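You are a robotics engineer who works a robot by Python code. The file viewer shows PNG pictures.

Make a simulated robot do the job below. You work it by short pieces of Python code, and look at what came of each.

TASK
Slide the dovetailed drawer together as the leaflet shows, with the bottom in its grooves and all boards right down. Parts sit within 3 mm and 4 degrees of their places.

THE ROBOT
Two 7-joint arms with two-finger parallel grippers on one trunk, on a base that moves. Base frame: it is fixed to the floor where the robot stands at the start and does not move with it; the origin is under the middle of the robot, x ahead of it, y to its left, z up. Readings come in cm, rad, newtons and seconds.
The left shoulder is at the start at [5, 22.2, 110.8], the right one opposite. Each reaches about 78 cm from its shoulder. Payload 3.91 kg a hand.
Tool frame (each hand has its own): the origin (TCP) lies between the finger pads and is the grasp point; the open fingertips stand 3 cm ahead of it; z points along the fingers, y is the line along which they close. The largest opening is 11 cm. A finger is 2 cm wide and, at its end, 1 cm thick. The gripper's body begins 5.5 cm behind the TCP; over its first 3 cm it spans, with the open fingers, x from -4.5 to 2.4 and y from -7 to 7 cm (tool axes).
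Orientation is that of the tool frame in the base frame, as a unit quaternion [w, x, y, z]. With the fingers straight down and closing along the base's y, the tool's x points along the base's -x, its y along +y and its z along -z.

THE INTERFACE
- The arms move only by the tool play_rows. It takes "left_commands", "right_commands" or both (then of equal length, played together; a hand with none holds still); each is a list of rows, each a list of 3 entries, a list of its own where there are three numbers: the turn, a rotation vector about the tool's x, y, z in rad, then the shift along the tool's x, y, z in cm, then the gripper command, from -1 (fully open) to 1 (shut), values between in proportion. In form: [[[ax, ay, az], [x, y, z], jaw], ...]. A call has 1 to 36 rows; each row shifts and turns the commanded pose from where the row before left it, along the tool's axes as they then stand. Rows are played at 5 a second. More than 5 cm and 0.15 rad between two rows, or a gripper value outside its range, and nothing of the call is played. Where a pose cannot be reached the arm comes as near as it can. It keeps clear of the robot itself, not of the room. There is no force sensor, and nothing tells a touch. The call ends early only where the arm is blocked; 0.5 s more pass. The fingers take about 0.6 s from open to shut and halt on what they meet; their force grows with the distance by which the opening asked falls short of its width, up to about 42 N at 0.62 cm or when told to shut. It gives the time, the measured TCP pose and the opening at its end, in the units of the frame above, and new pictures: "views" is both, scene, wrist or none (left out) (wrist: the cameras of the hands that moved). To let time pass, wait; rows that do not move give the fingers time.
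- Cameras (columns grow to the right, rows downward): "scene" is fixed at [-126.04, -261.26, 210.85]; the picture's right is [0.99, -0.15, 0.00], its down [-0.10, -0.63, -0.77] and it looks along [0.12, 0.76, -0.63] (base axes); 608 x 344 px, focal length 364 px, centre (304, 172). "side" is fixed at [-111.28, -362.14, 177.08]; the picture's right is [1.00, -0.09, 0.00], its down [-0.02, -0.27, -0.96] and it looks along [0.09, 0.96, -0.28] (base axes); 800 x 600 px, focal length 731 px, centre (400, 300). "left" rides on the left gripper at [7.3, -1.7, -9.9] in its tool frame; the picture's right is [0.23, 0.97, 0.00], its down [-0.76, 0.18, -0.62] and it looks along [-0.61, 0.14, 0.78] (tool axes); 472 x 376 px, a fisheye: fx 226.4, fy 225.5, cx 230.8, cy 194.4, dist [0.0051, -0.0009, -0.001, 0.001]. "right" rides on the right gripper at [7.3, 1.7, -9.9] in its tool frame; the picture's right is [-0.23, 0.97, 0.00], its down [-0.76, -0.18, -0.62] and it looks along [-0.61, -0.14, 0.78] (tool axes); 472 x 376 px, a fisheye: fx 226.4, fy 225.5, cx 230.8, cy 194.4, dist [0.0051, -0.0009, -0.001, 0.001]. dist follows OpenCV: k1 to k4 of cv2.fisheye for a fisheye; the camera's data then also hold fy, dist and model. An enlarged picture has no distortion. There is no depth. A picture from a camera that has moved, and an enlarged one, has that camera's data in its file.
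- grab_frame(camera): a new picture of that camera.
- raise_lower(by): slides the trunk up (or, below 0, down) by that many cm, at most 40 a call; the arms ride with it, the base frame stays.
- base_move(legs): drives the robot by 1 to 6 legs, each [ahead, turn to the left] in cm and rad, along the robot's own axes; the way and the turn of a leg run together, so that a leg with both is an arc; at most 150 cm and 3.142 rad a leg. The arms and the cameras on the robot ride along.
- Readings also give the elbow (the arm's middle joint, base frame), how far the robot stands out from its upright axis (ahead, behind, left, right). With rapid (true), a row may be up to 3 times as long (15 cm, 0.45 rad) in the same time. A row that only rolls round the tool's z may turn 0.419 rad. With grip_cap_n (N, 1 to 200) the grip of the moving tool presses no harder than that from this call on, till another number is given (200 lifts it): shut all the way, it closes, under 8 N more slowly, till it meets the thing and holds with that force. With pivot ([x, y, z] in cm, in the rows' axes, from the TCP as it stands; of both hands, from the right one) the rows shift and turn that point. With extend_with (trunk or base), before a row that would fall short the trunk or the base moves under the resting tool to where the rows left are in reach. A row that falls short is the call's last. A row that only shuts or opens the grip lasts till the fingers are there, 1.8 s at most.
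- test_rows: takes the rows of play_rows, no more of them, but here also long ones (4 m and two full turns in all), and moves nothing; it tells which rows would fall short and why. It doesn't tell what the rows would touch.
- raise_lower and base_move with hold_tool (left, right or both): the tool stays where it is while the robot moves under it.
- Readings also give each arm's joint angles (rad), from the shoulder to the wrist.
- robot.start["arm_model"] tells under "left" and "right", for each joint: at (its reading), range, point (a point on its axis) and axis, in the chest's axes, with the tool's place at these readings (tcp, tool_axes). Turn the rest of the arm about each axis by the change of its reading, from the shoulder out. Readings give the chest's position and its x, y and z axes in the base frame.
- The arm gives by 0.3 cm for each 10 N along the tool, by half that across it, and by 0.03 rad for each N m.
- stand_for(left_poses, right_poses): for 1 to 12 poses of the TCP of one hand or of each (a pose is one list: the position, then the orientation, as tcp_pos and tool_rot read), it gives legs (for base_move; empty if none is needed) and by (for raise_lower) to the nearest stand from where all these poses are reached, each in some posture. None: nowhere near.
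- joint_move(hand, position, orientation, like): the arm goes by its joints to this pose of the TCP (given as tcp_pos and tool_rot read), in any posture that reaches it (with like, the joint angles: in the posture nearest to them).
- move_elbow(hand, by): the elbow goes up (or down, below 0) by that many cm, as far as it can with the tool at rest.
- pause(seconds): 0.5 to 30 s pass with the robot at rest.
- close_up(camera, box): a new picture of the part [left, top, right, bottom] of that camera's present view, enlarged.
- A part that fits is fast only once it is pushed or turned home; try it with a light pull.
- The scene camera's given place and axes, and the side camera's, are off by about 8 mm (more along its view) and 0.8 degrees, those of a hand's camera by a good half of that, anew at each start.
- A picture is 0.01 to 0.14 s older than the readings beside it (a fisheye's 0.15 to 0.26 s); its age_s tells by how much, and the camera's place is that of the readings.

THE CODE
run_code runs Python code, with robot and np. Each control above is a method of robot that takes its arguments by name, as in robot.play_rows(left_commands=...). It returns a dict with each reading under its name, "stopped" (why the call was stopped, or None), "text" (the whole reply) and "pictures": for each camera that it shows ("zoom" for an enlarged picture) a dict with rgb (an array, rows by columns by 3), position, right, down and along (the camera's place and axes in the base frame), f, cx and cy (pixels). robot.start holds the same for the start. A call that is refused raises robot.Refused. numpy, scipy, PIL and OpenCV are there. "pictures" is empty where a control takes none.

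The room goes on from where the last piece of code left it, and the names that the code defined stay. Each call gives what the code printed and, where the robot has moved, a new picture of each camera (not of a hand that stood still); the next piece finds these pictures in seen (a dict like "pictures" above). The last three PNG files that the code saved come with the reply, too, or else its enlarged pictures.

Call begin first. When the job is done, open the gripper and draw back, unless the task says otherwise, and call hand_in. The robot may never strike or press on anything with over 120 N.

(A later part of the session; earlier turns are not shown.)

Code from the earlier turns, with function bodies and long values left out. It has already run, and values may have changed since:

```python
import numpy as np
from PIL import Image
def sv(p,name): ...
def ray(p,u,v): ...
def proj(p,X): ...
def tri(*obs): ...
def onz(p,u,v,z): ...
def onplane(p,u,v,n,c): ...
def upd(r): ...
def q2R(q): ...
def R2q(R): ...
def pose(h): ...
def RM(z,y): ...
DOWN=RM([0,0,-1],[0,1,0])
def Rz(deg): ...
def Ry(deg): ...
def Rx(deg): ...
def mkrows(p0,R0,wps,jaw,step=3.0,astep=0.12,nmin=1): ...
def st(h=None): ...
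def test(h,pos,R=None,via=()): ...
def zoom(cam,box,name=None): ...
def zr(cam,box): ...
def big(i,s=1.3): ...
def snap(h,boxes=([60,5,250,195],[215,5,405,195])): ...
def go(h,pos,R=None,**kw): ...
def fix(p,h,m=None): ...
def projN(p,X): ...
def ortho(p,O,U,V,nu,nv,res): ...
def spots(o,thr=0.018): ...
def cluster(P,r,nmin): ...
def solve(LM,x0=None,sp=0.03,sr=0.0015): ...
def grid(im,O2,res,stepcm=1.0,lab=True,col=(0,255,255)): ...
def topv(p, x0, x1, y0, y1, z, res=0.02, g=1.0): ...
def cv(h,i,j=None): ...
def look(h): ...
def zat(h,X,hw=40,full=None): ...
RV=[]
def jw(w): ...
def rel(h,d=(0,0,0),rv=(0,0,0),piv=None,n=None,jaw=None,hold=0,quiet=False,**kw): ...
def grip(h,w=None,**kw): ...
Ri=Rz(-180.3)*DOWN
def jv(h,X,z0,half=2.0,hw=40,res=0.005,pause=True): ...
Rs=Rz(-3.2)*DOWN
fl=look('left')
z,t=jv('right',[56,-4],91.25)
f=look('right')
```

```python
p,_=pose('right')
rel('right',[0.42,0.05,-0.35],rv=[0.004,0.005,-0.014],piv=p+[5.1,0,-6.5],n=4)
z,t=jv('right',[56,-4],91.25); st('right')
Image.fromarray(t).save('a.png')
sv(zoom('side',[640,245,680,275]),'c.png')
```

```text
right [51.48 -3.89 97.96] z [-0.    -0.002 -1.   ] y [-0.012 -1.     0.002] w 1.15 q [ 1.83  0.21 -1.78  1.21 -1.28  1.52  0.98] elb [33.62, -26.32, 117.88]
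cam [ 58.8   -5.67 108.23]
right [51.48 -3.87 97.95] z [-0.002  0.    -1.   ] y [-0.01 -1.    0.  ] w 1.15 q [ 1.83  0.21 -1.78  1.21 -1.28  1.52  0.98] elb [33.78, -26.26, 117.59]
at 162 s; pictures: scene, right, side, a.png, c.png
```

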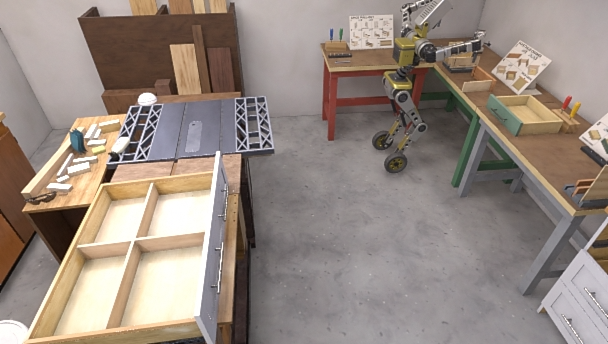

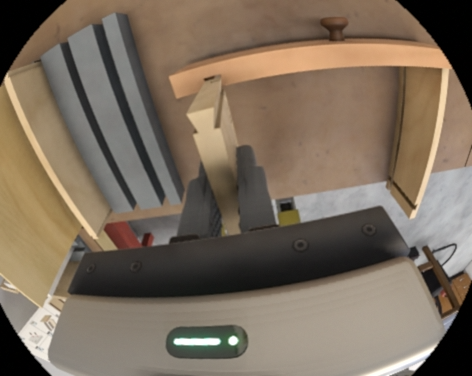

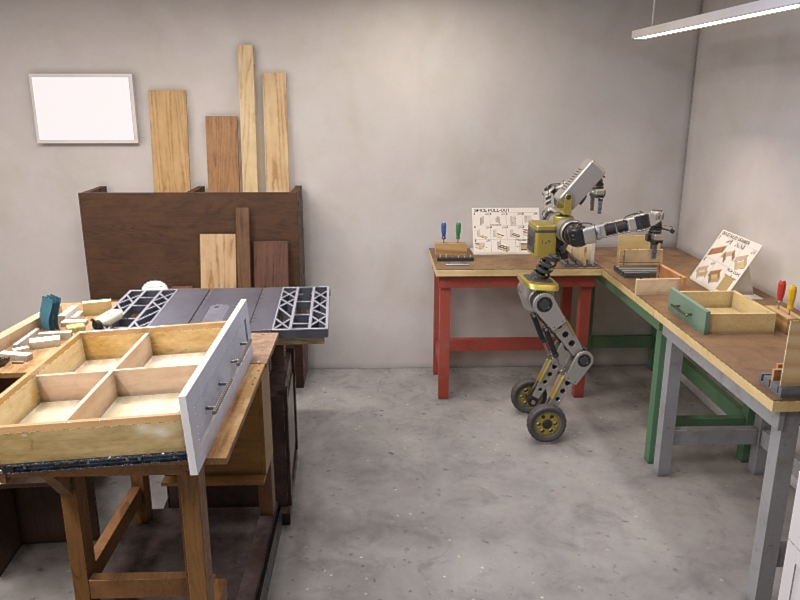

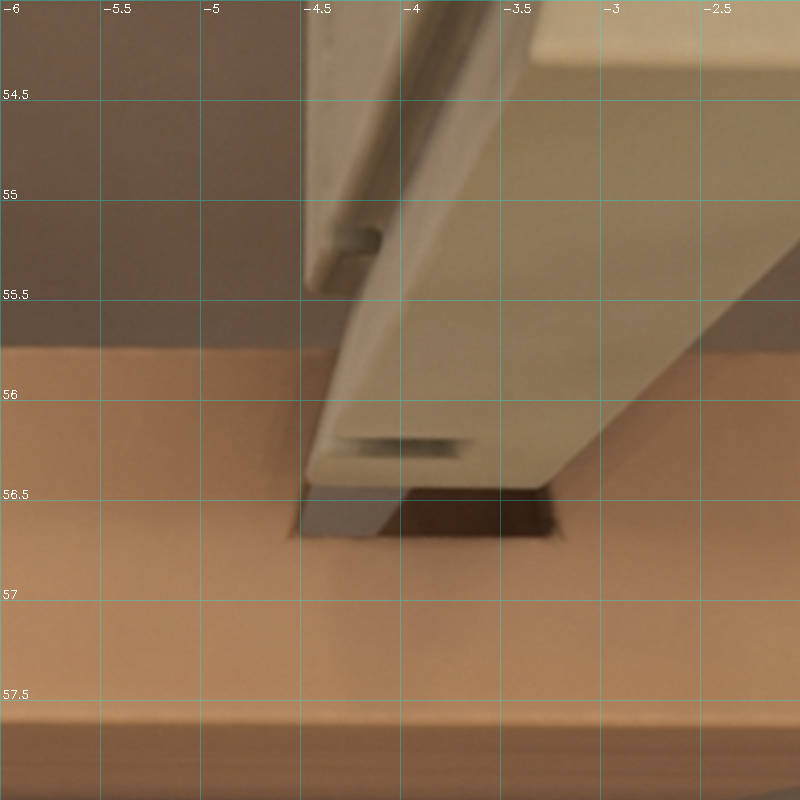

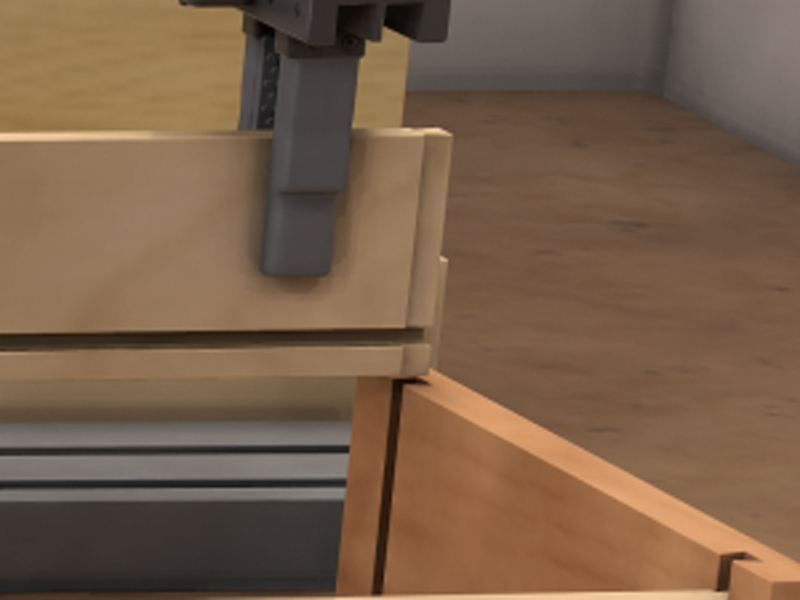

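```python
rel('right',[0.14,0.03,-0.1],n=2)
z,t1=jv('right',[56,-4],91.25,res=0.006)
Image.fromarray(t1).save('a.png')
```

```text
right [51.74 -3.79 98.01] z [-0.002  0.    -1.   ] y [-0.01 -1.    0.  ] w 1.15 q [ 1.83  0.2  -1.78  1.2  -1.28  1.52  0.97] elb [33.58, -26.4, 117.72]
cam [ 58.83  -5.51 108.01]
at 163 s; pictures: scene, side, a.png
```

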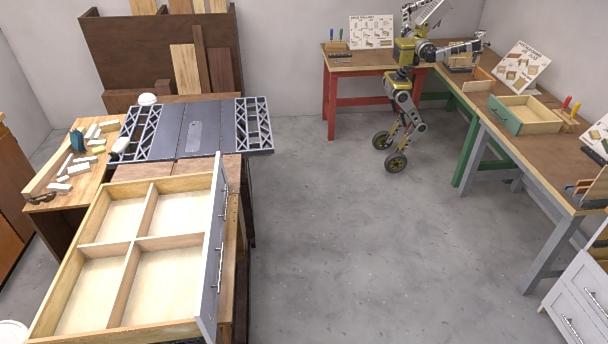

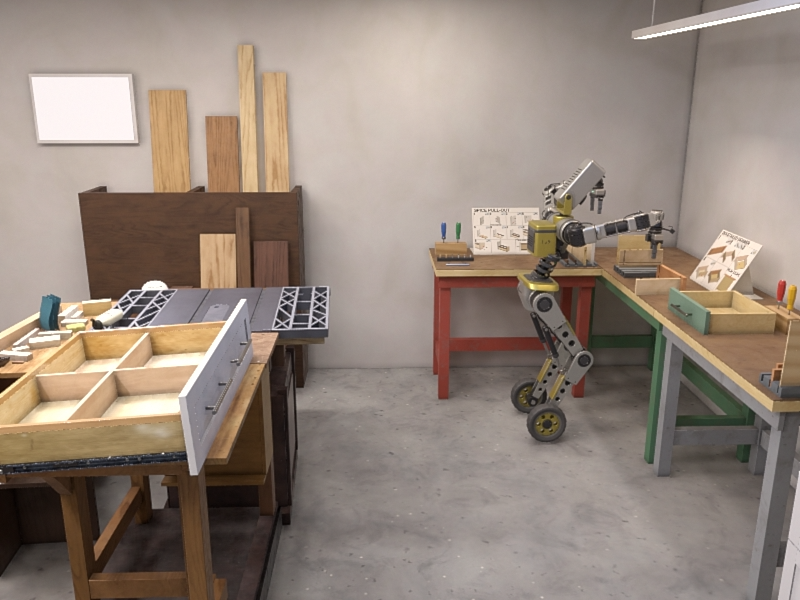

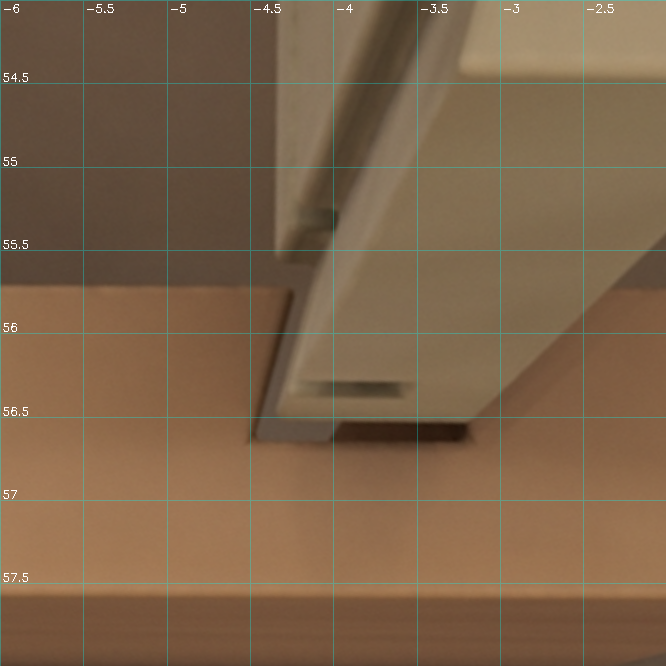

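```python
rel('right',[0.01,-0.05,0],n=2)
z,t1=jv('right',[56,-4],91.25,res=0.006)
Image.fromarray(t1).save('a.png')
```

```text
right [51.73 -3.8  98.01] z [-0.002  0.    -1.   ] y [-0.01 -1.    0.  ] w 1.15 q [ 1.83  0.2  -1.78  1.2  -1.28  1.52  0.97] elb [33.58, -26.4, 117.72]
cam [ 58.84  -5.52 108.02]
at 164 s; pictures: scene, side, a.png
```

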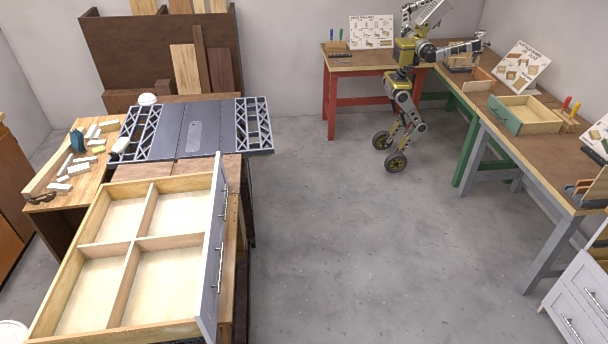

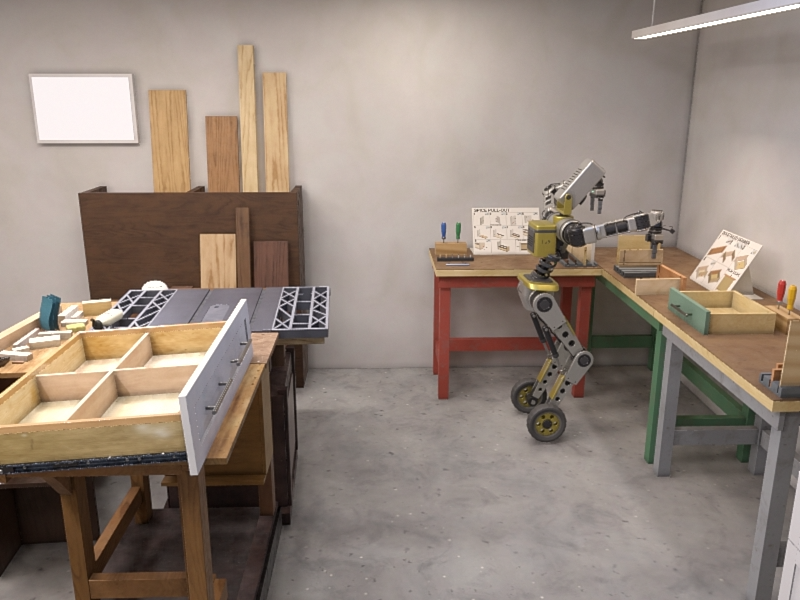

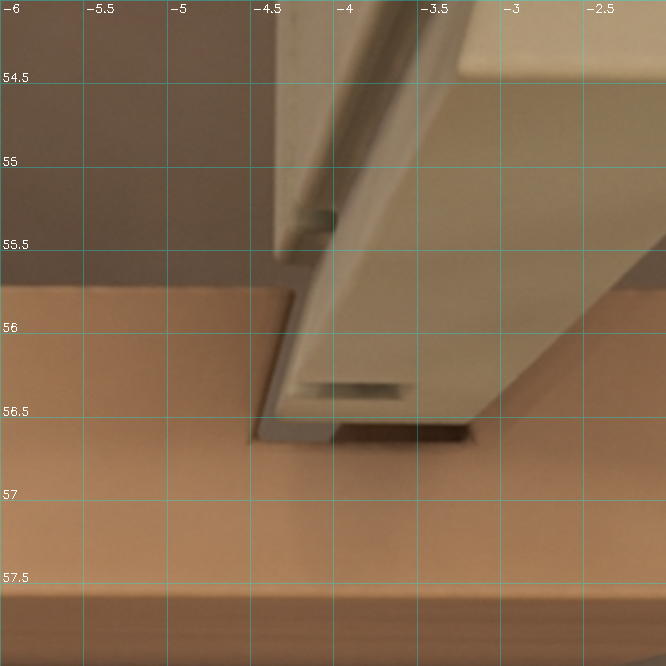

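```python
rel('right',[0.01,-0.04,0],n=2)
z,t1=jv('right',[56,-4],91.25,res=0.006)
rel('right',[0,0,-0.6],n=5)
z,t2=jv('right',[56,-4],91.25,res=0.006)
Image.fromarray(np.hstack([t1,t2])).save('a.png'); sv(zoom('side',[640,245,680,275]),'c.png')
```

```text
right [51.74 -3.9  98.07] z [-0.002  0.    -1.   ] y [-0.01 -1.    0.  ] w 1.15 q [ 1.83  0.2  -1.78  1.2  -1.28  1.52  0.97] elb [33.79, -26.5, 118.13]
cam [ 58.95  -5.68 108.16]
right [51.79 -3.97 97.37] z [-0.002  0.    -1.   ] y [-0.01 -1.    0.  ] w 1.15 q [ 1.82  0.2  -1.78  1.2  -1.28  1.52  0.97] elb [33.81, -26.26, 117.08]
cam [ 59.    -5.67 107.57]
at 167 s; pictures: scene, right, side, a.png, c.png
```

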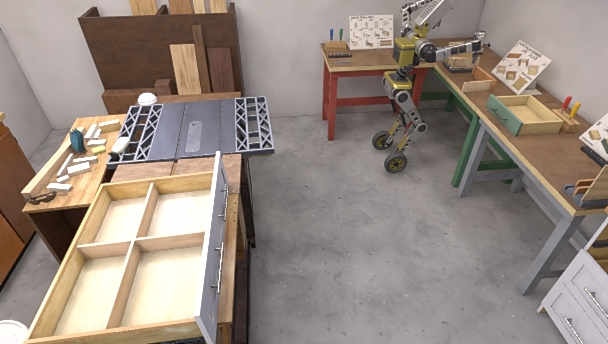

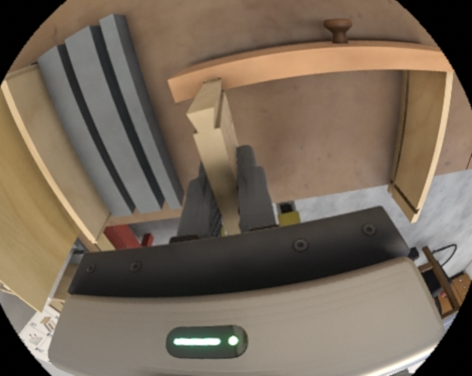

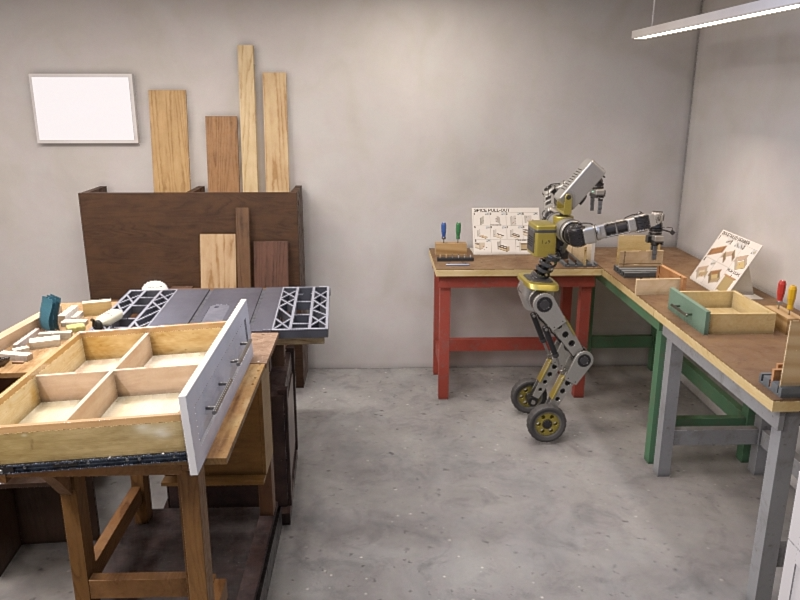

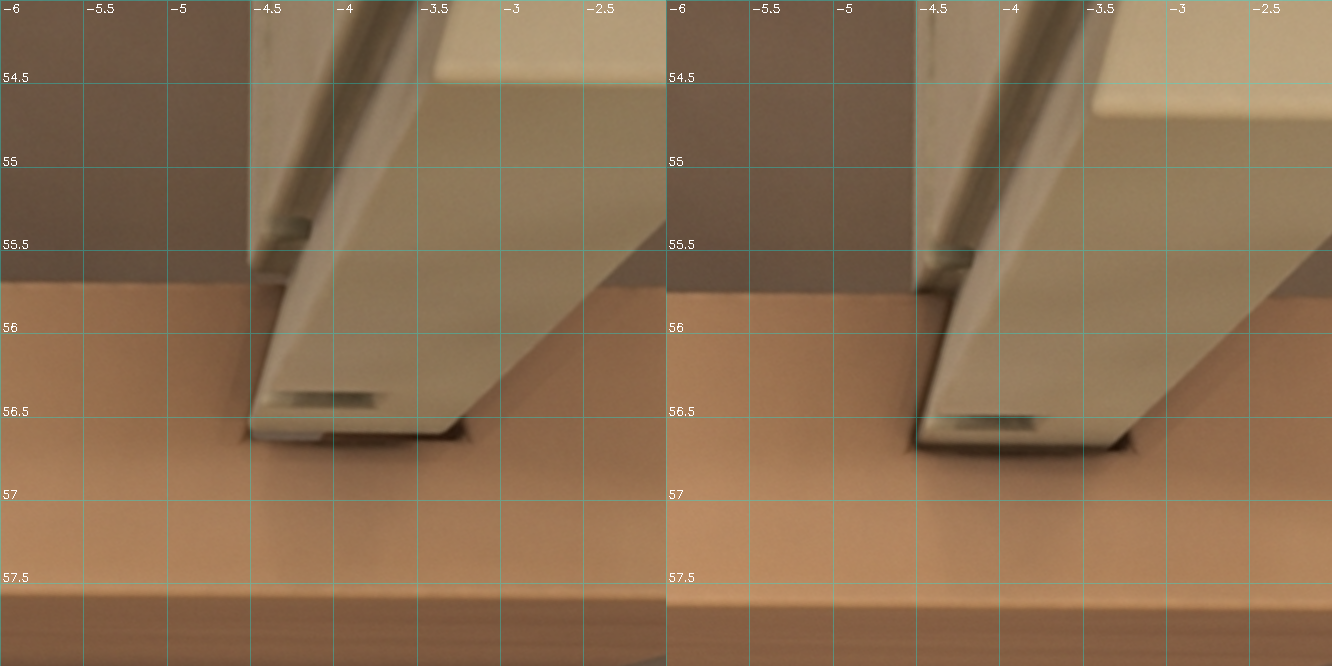

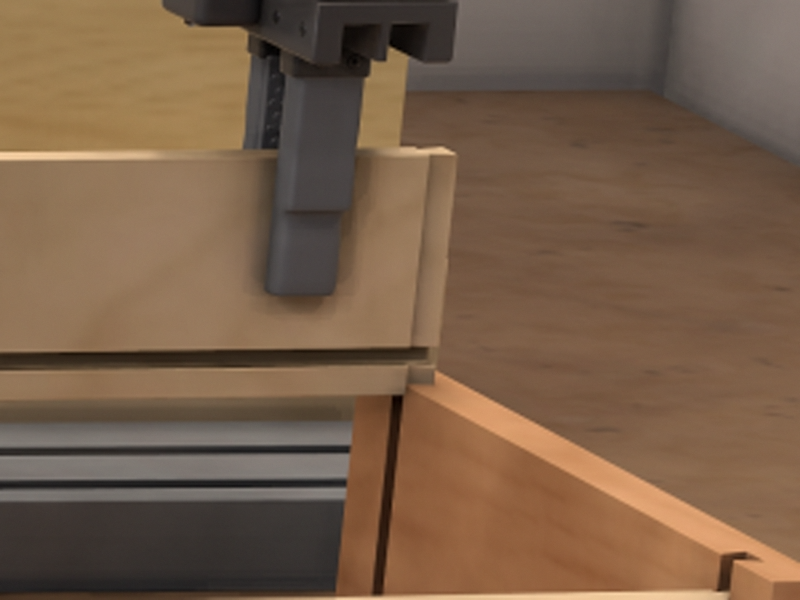

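```python
ims=[]
for d,n in (([-0.03,0.03,-1.7],8),([0,0,-3],9),([0,0,-3.3],9)):
    rel('right',d,n=n)
    z,t=jv('right',[56,-4],91.25,res=0.008); ims.append(t)
Image.fromarray(np.hstack(ims)).save('a.png'); sv(zoom('side',[620,240,700,300]),'b.png')
```

```text
right [51.78 -3.87 95.67] z [-0.002  0.    -1.   ] y [-0.01 -1.    0.  ] w 1.15 q [ 1.79  0.2  -1.8   1.21 -1.3   1.49  0.98] elb [34.07, -26.24, 116.85]
cam [ 58.9   -5.69 105.88]
right [51.78 -3.87 92.62] z [-0.002  0.    -1.   ] y [-0.01 -1.    0.  ] w 1.15 q [ 1.74  0.2  -1.83  1.22 -1.33  1.42  0.98] elb [34.14, -26.38, 115.63]
cam [ 59.    -5.69 102.94]
right [51.72 -3.85 89.37] z [-0.002  0.    -1.   ] y [-0.01 -1.    0.  ] w 1.15 q [ 1.69  0.2  -1.86  1.22 -1.37  1.37  0.99] elb [34.35, -26.09, 113.88]
cam [58.99 -5.68 99.55]
at 175 s; pictures: scene, right, side, a.png, b.png
```

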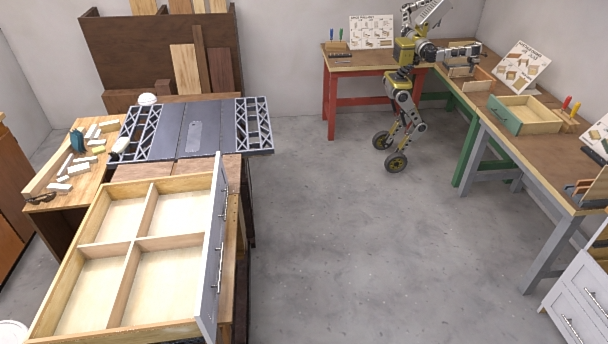

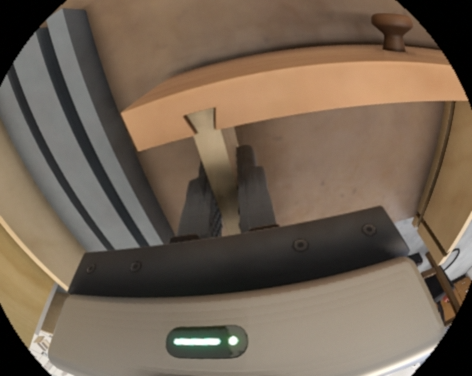

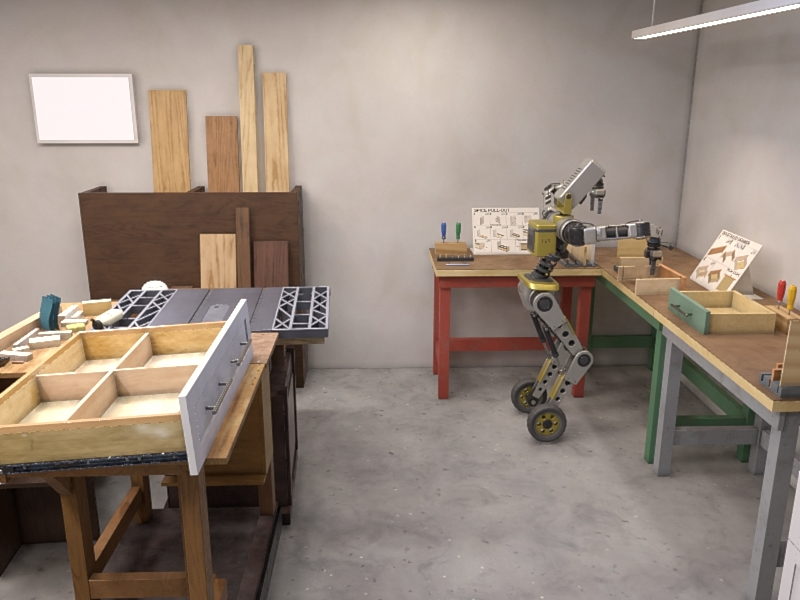

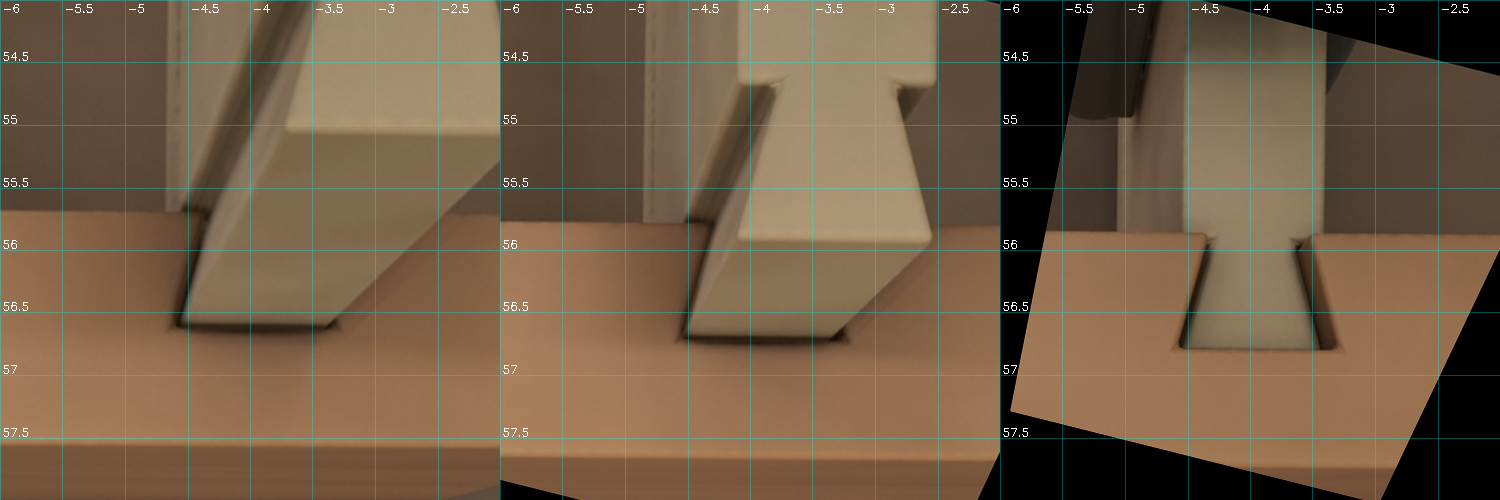

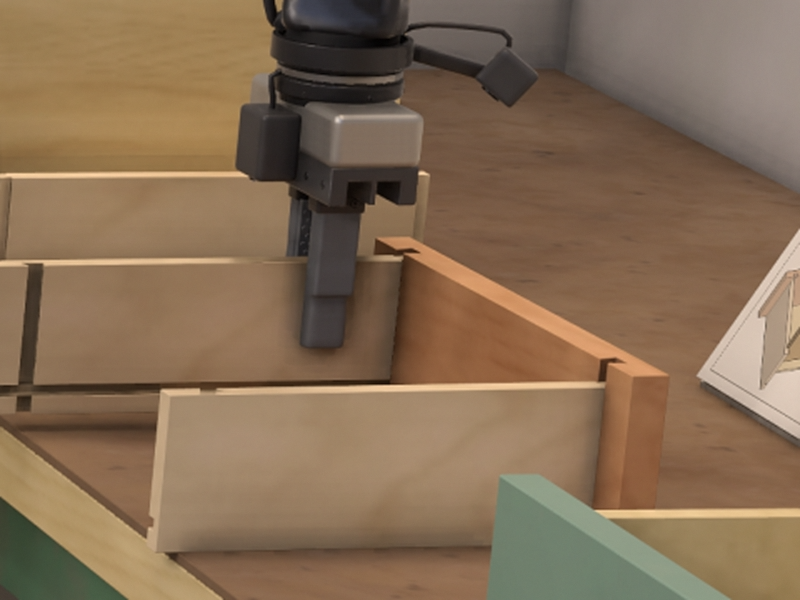

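```python
ims=[]
for dz in (-0.6,-0.2,-0.2):
    rel('right',[0,0,dz],n=3)
    z,t=jv('right',[56,-4],91.25,res=0.008); ims.append(t)
Image.fromarray(np.hstack(ims)).save('a.png')
rel('right',[0,0,0.15],n=2)
grip('right',1.9); grip('right',3.0)
rel('right',[0,0,11],n=6)
sv(zoom('side',[610,240,690,300]),'b.png')
```

```text
right [51.76 -3.86 88.71] z [ 0. -0. -1.] y [-0.01 -1.    0.  ] w 1.15 q [ 1.68  0.2  -1.86  1.21 -1.37  1.36  0.99] elb [34.67, -25.93, 113.62]
cam [58.99 -5.69 99.01]
right [51.67 -3.85 88.52] z [-0.002  0.    -1.   ] y [-0.01 -1.    0.  ] w 1.15 q [ 1.67  0.2  -1.87  1.21 -1.38  1.35  0.99] elb [34.52, -26.22, 113.42]
cam [58.95 -5.63 98.7 ]
right [51.74 -3.79 88.57] z [ 0. -0. -1.] y [-0.01 -1.    0.  ] w 1.15 q [ 1.67  0.2  -1.87  1.21 -1.38  1.35  0.99] elb [34.64, -26.16, 113.46]
cam [58.96 -5.63 98.65]
right [51.74 -3.8  88.58] z [ 0. -0. -1.] y [-0.01 -1.    0.  ] w 1.15 q [ 1.67  0.2  -1.87  1.21 -1.38  1.35  0.99] elb [34.64, -26.16, 113.46]
right [51.75 -3.81 88.61] z [-0.002  0.    -1.   ] y [-0.01 -1.    0.  ] w 1.95 q [ 1.67  0.2  -1.87  1.21 -1.38  1.35  0.99] elb [34.43, -26.09, 113.5]
right [51.75 -3.81 88.6 ] z [-0.002  0.    -1.   ] y [-0.01 -1.    0.  ] w 3.04 q [ 1.67  0.2  -1.87  1.21 -1.38  1.35  0.99] elb [34.43, -26.09, 113.5]
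right [51.76 -3.94 99.54] z [-0.002  0.    -1.   ] y [-0.01 -1.    0.  ] w 3.04 q [ 1.84  0.2  -1.76  1.18 -1.27  1.55  0.96] elb [33.56, -26.23, 118.88]
at 183 s; pictures: scene, right, side, a.png, b.png
```

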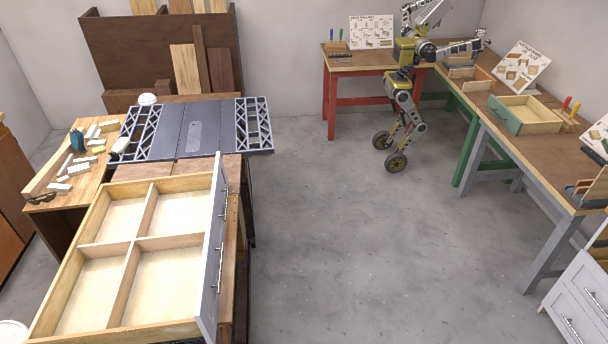

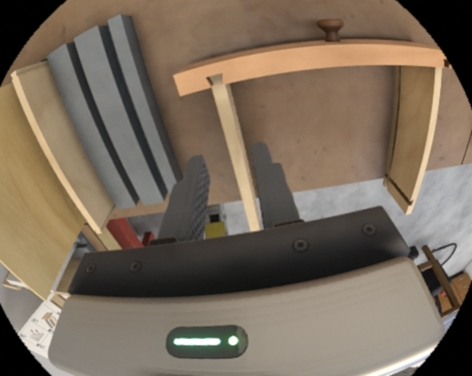

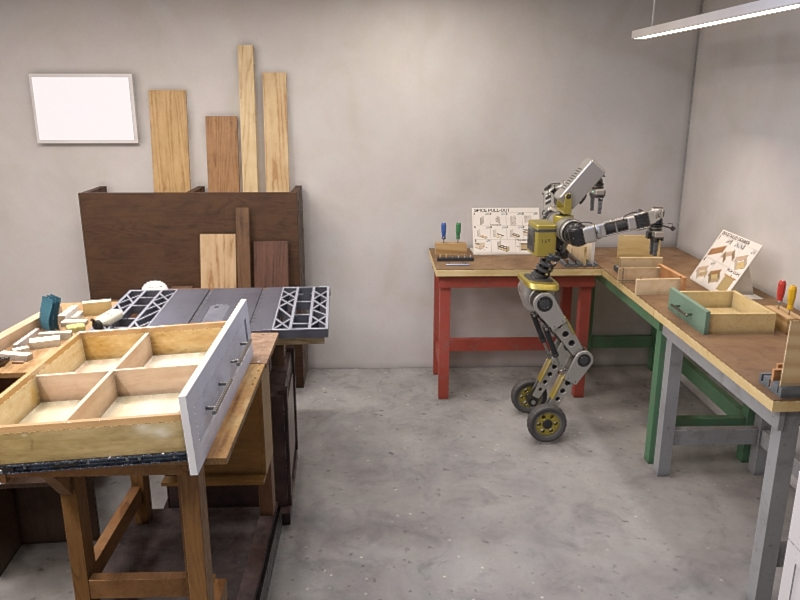

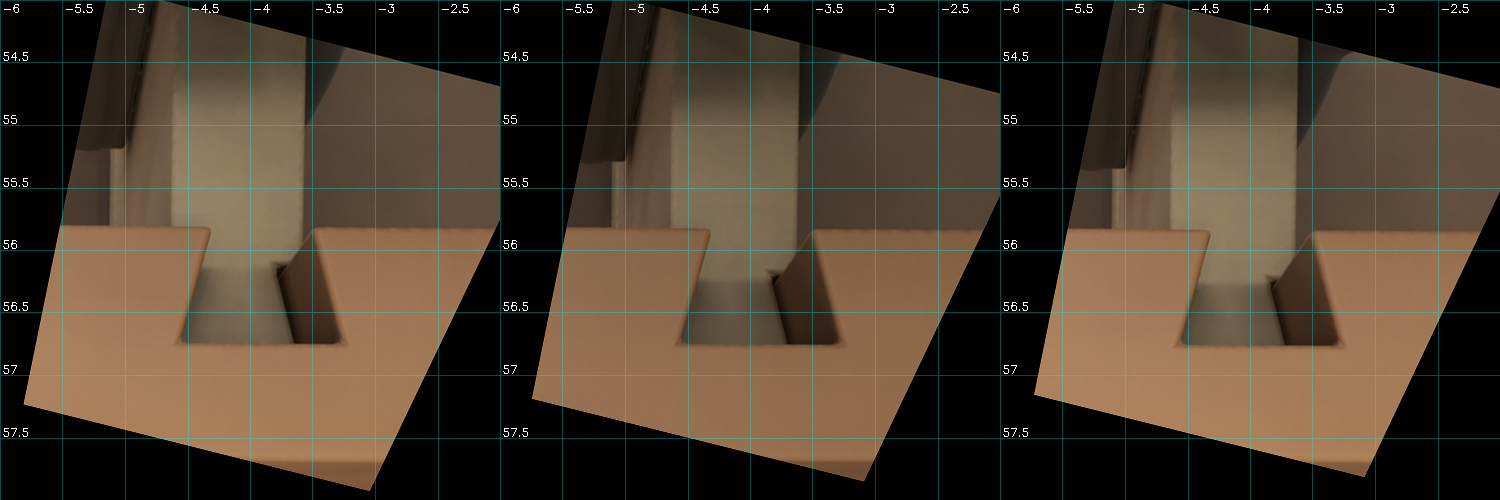

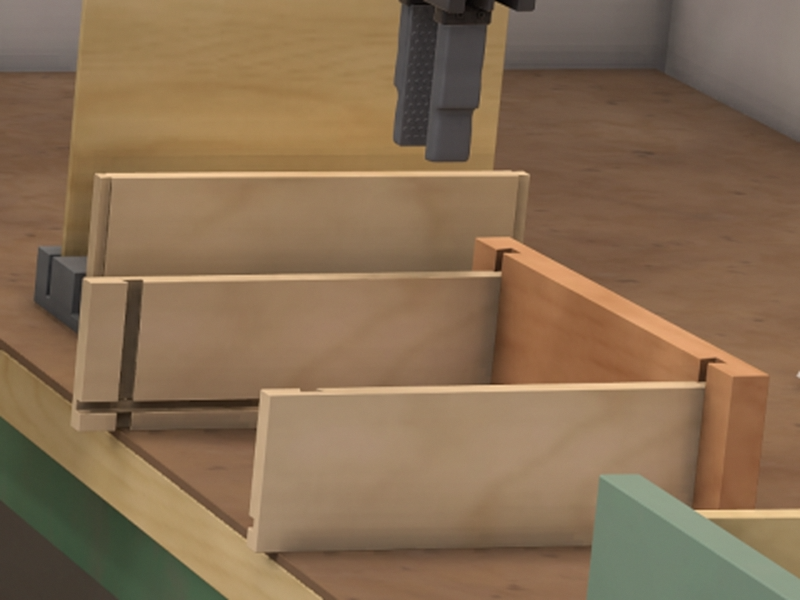

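```python
go('right',[41,-17.5,108],DOWN,via=[([48,-12,104],Rz(-180)*DOWN),([44,-16,106],Rz(-90)*DOWN)],astep=0.14,jaw=-1)
upd(robot.pause(seconds=0.5)); U1=look('right')
U1z={k:zat('right',X,40,U1) for k,X in dict(a=[35,-27.7,90.25],b=[35,-3.7,90.25],c=[56,-27.8,90.25],d=[56,-3.9,90.25]).items()}
Image.fromarray(topv(U1,31,60,-33,1,90.25,0.03)).save('a.png')
Image.fromarray(np.hstack([topv(U1z['a'],33,38,-30,-25,90.25,0.007,0.5),topv(U1z['b'],33,38,-6,-1,90.25,0.007,0.5)])).save('b.png')
```

```text
right [ 40.99 -17.54 108.05] z [-0.     0.002 -1.   ] y [-0.002  1.     0.002] w 11.0 q [ 1.92  0.76 -1.48  1.79 -1.24  1.83 -2.05] elb [26.65, -41.18, 119.08]
at 189 s; pictures: scene, right, side, a.png, b.png
```

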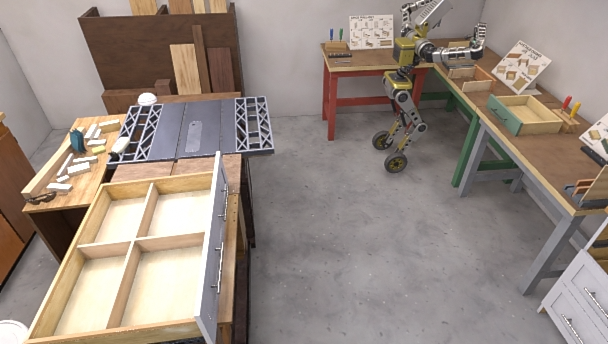

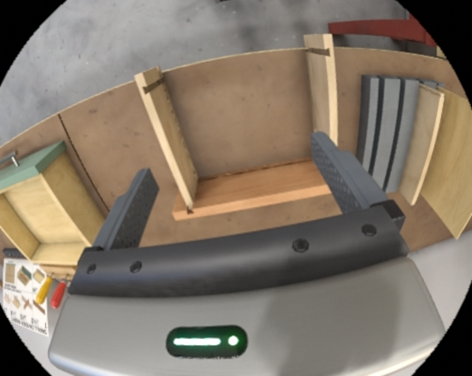

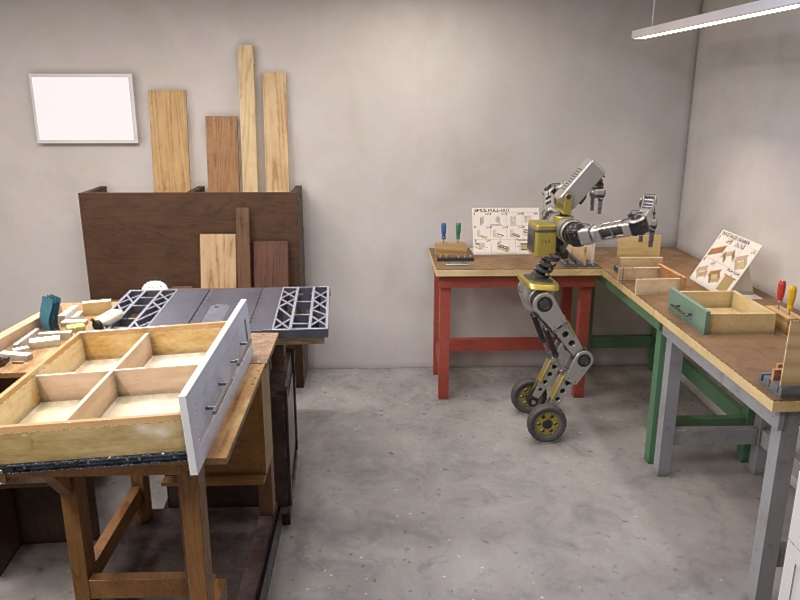

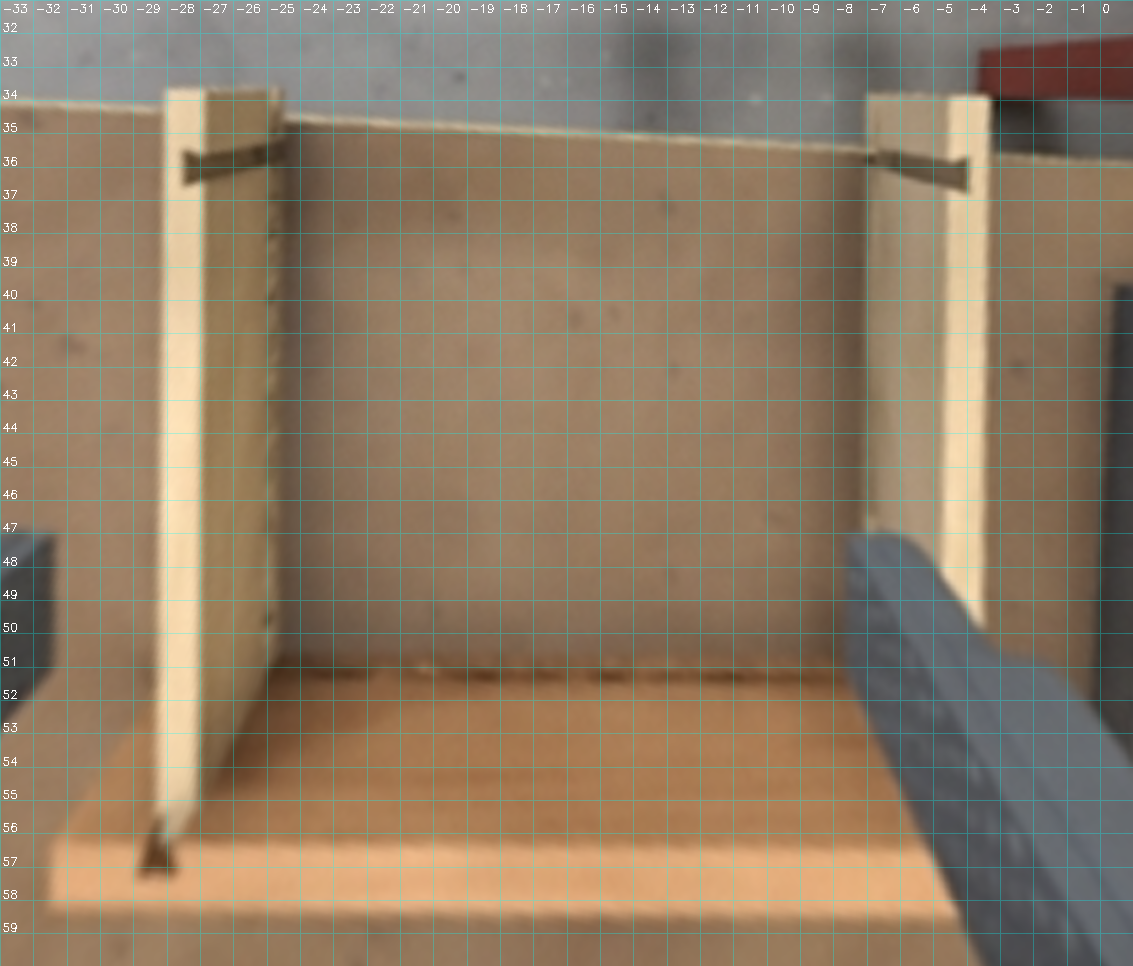

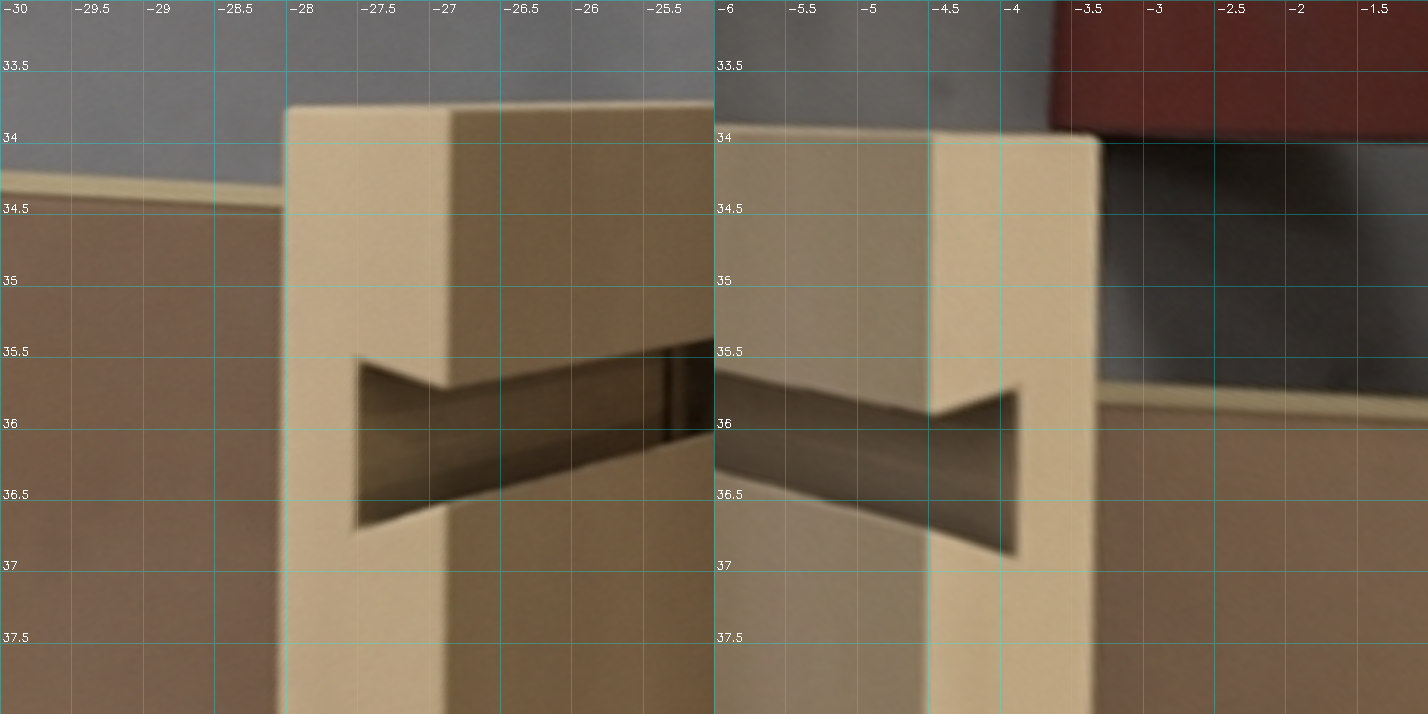

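```python
go('right',[36,-26,112],DOWN)
BV=[]
for p,R in [([46,24,114],DOWN),([55,22,113],Ry(-12)*DOWN),([50,12,113],Ry(-10)*DOWN)]:
    go('left',p,R)
    upd(robot.pause(seconds=0.5));f=look('left')
    d=dict(full=f)
    for nm,X in dict(n=[43,22,102.2],f=[66.3,20.7,102.2],nb=[43,21.5,85],fb=[66.3,20.3,85]).items():
        d[nm]=zat('left',X,40,f)
    BV.append(d)
Image.fromarray(np.hstack([d['full']['rgb'] for d in BV])).save('a.png')
Image.fromarray(np.vstack([np.hstack([topv(d['n'],41,45,20,24,102.2,0.01,0.5) for d in BV]),np.hstack([topv(d['f'],64,68,18.5,22.5,102.2,0.01,0.5) for d in BV])])).save('b.png')
```

```text
right [ 35.93 -25.92 111.97] z [ 0.006  0.    -1.   ] y [0. 1. 0.] w 11.0 q [ 2.16  1.03 -1.58  1.91 -1.1   1.92 -2.18] elb [19.14, -46.78, 120.26]
left [ 45.87  23.87 113.92] z [-0.006  0.008 -1.   ] y [-0.002  1.     0.008] w 11.0 q [ 2.36  0.69 -2.04  1.44 -1.    1.74 -2.48] elb [22.42, 39.79, 127.65]
left [ 55.01  22.16 113.02] z [ 0.203 -0.002 -0.979] y [ 0.     1.    -0.002] w 11.0 q [ 2.24  0.54 -2.02  1.2  -1.13  1.54 -2.58] elb [26.08, 35.68, 126.48]
left [ 49.82  11.99 113.  ] z [ 0.183  0.    -0.983] y [0. 1. 0.] w 11.0 q [ 2.29  0.42 -1.97  1.39 -1.06  1.52 -2.28] elb [26.84, 32.68, 128.61]
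at 196 s; pictures: scene, right, left, side, a.png, b.png
```

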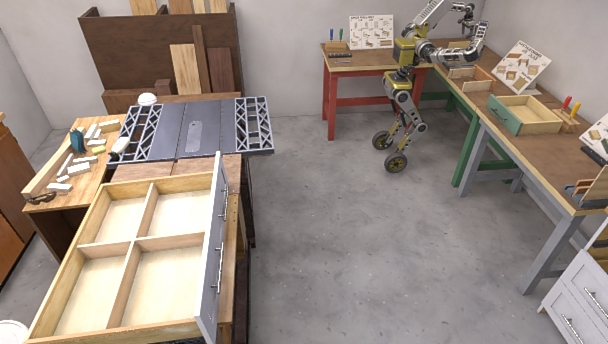

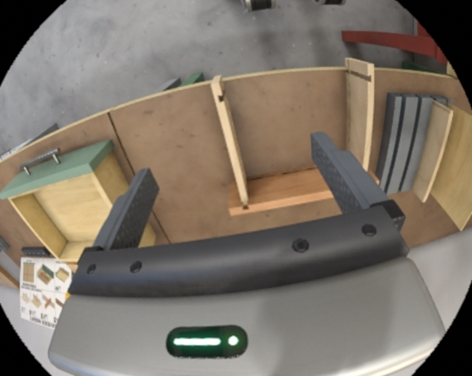

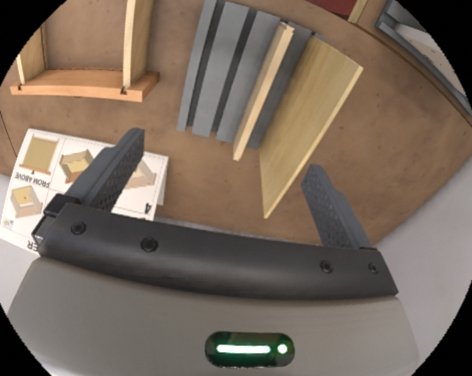

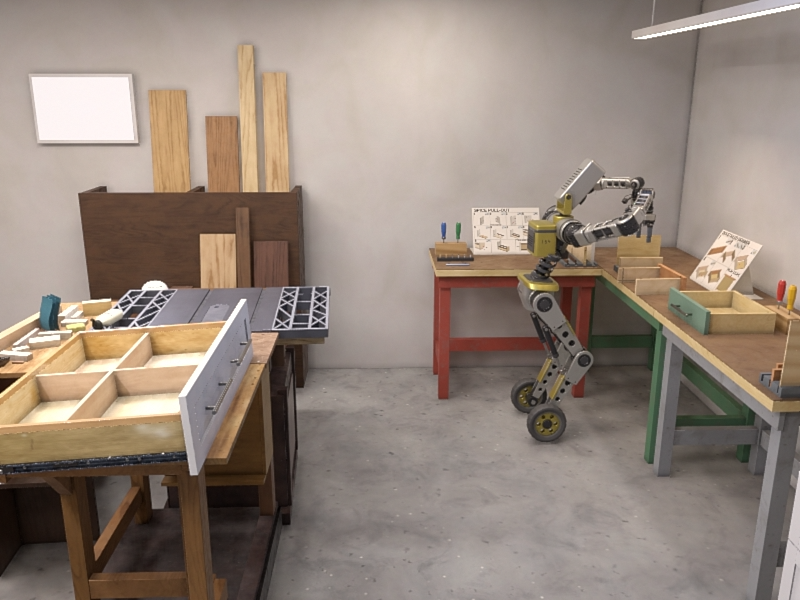

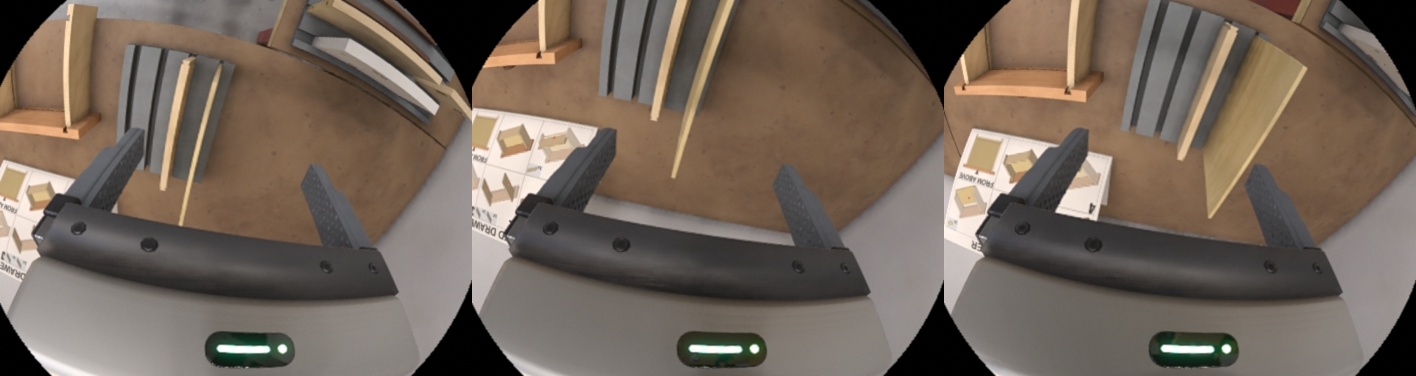

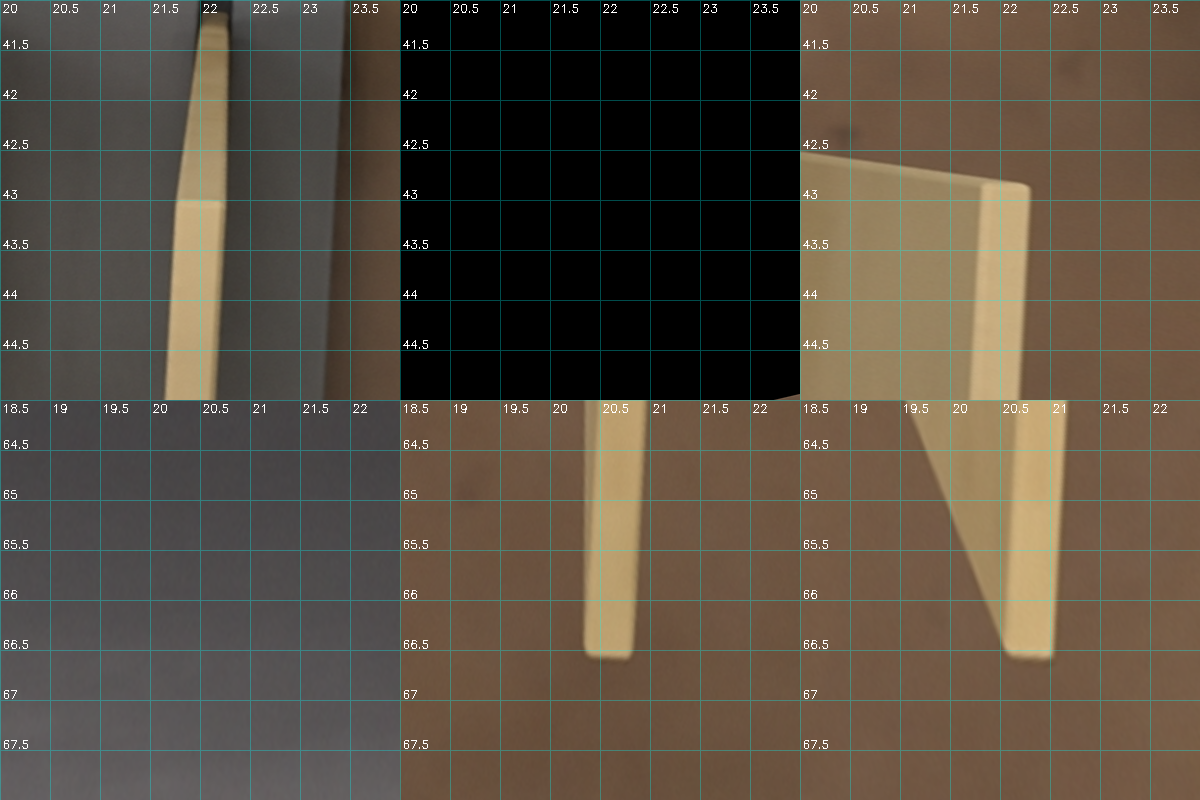

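```python
Rb=Rz(-3.25)*DOWN
HZ=RM([1,0,0],[0,0,-1])
print(HZ.as_matrix())
test('left',[36,8,110],Rz(-75)*HZ,via=[([54.73,21.3,110],Rb),([54.73,21.3,100.25],Rb),([54.73,21.3,112],Rb),([50,21,114],Ry(-45)*DOWN),([52,18,113],Ry(-90)*DOWN),([52,16,112],HZ),([45,10,110],Rz(-40)*HZ)])
a=zoom('side',[420,190,620,290],'a.png'); b=zoom('scene',[315,5,435,85],'b.png')
f0=fix(robot.start['pictures']['left'],'left'); f2=RV[2]['full']
print(tri((f0,327,113),(f2,312,33)),tri((f0,467,203),(f2,470,137)),tri((f0,430,215),(f2,434,137)))
```

```text
[[ 0.  0.  1.]
 [-1.  0.  0.]
 [ 0. -1.  0.]]
left hand would fall short: row 5, 6, 7, 8 (row 5: joint 3, 5 at its end (1 is at the shoulder); short by 0.3 cm and 0.07 rad; another posture of the arm reaches the last pose; with extend_with the robot looks for a place from which the rows are in reach)
(array([28.93, 34.21, 81.87]), [0.24, 0.24]) (array([30.83, 74.52, 93.49]), [0.23, 0.23]) (array([36.11, 59.65, 94.66]), [0.12, 0.12])
at 196 s; pictures: scene, side, a.png, b.png
```

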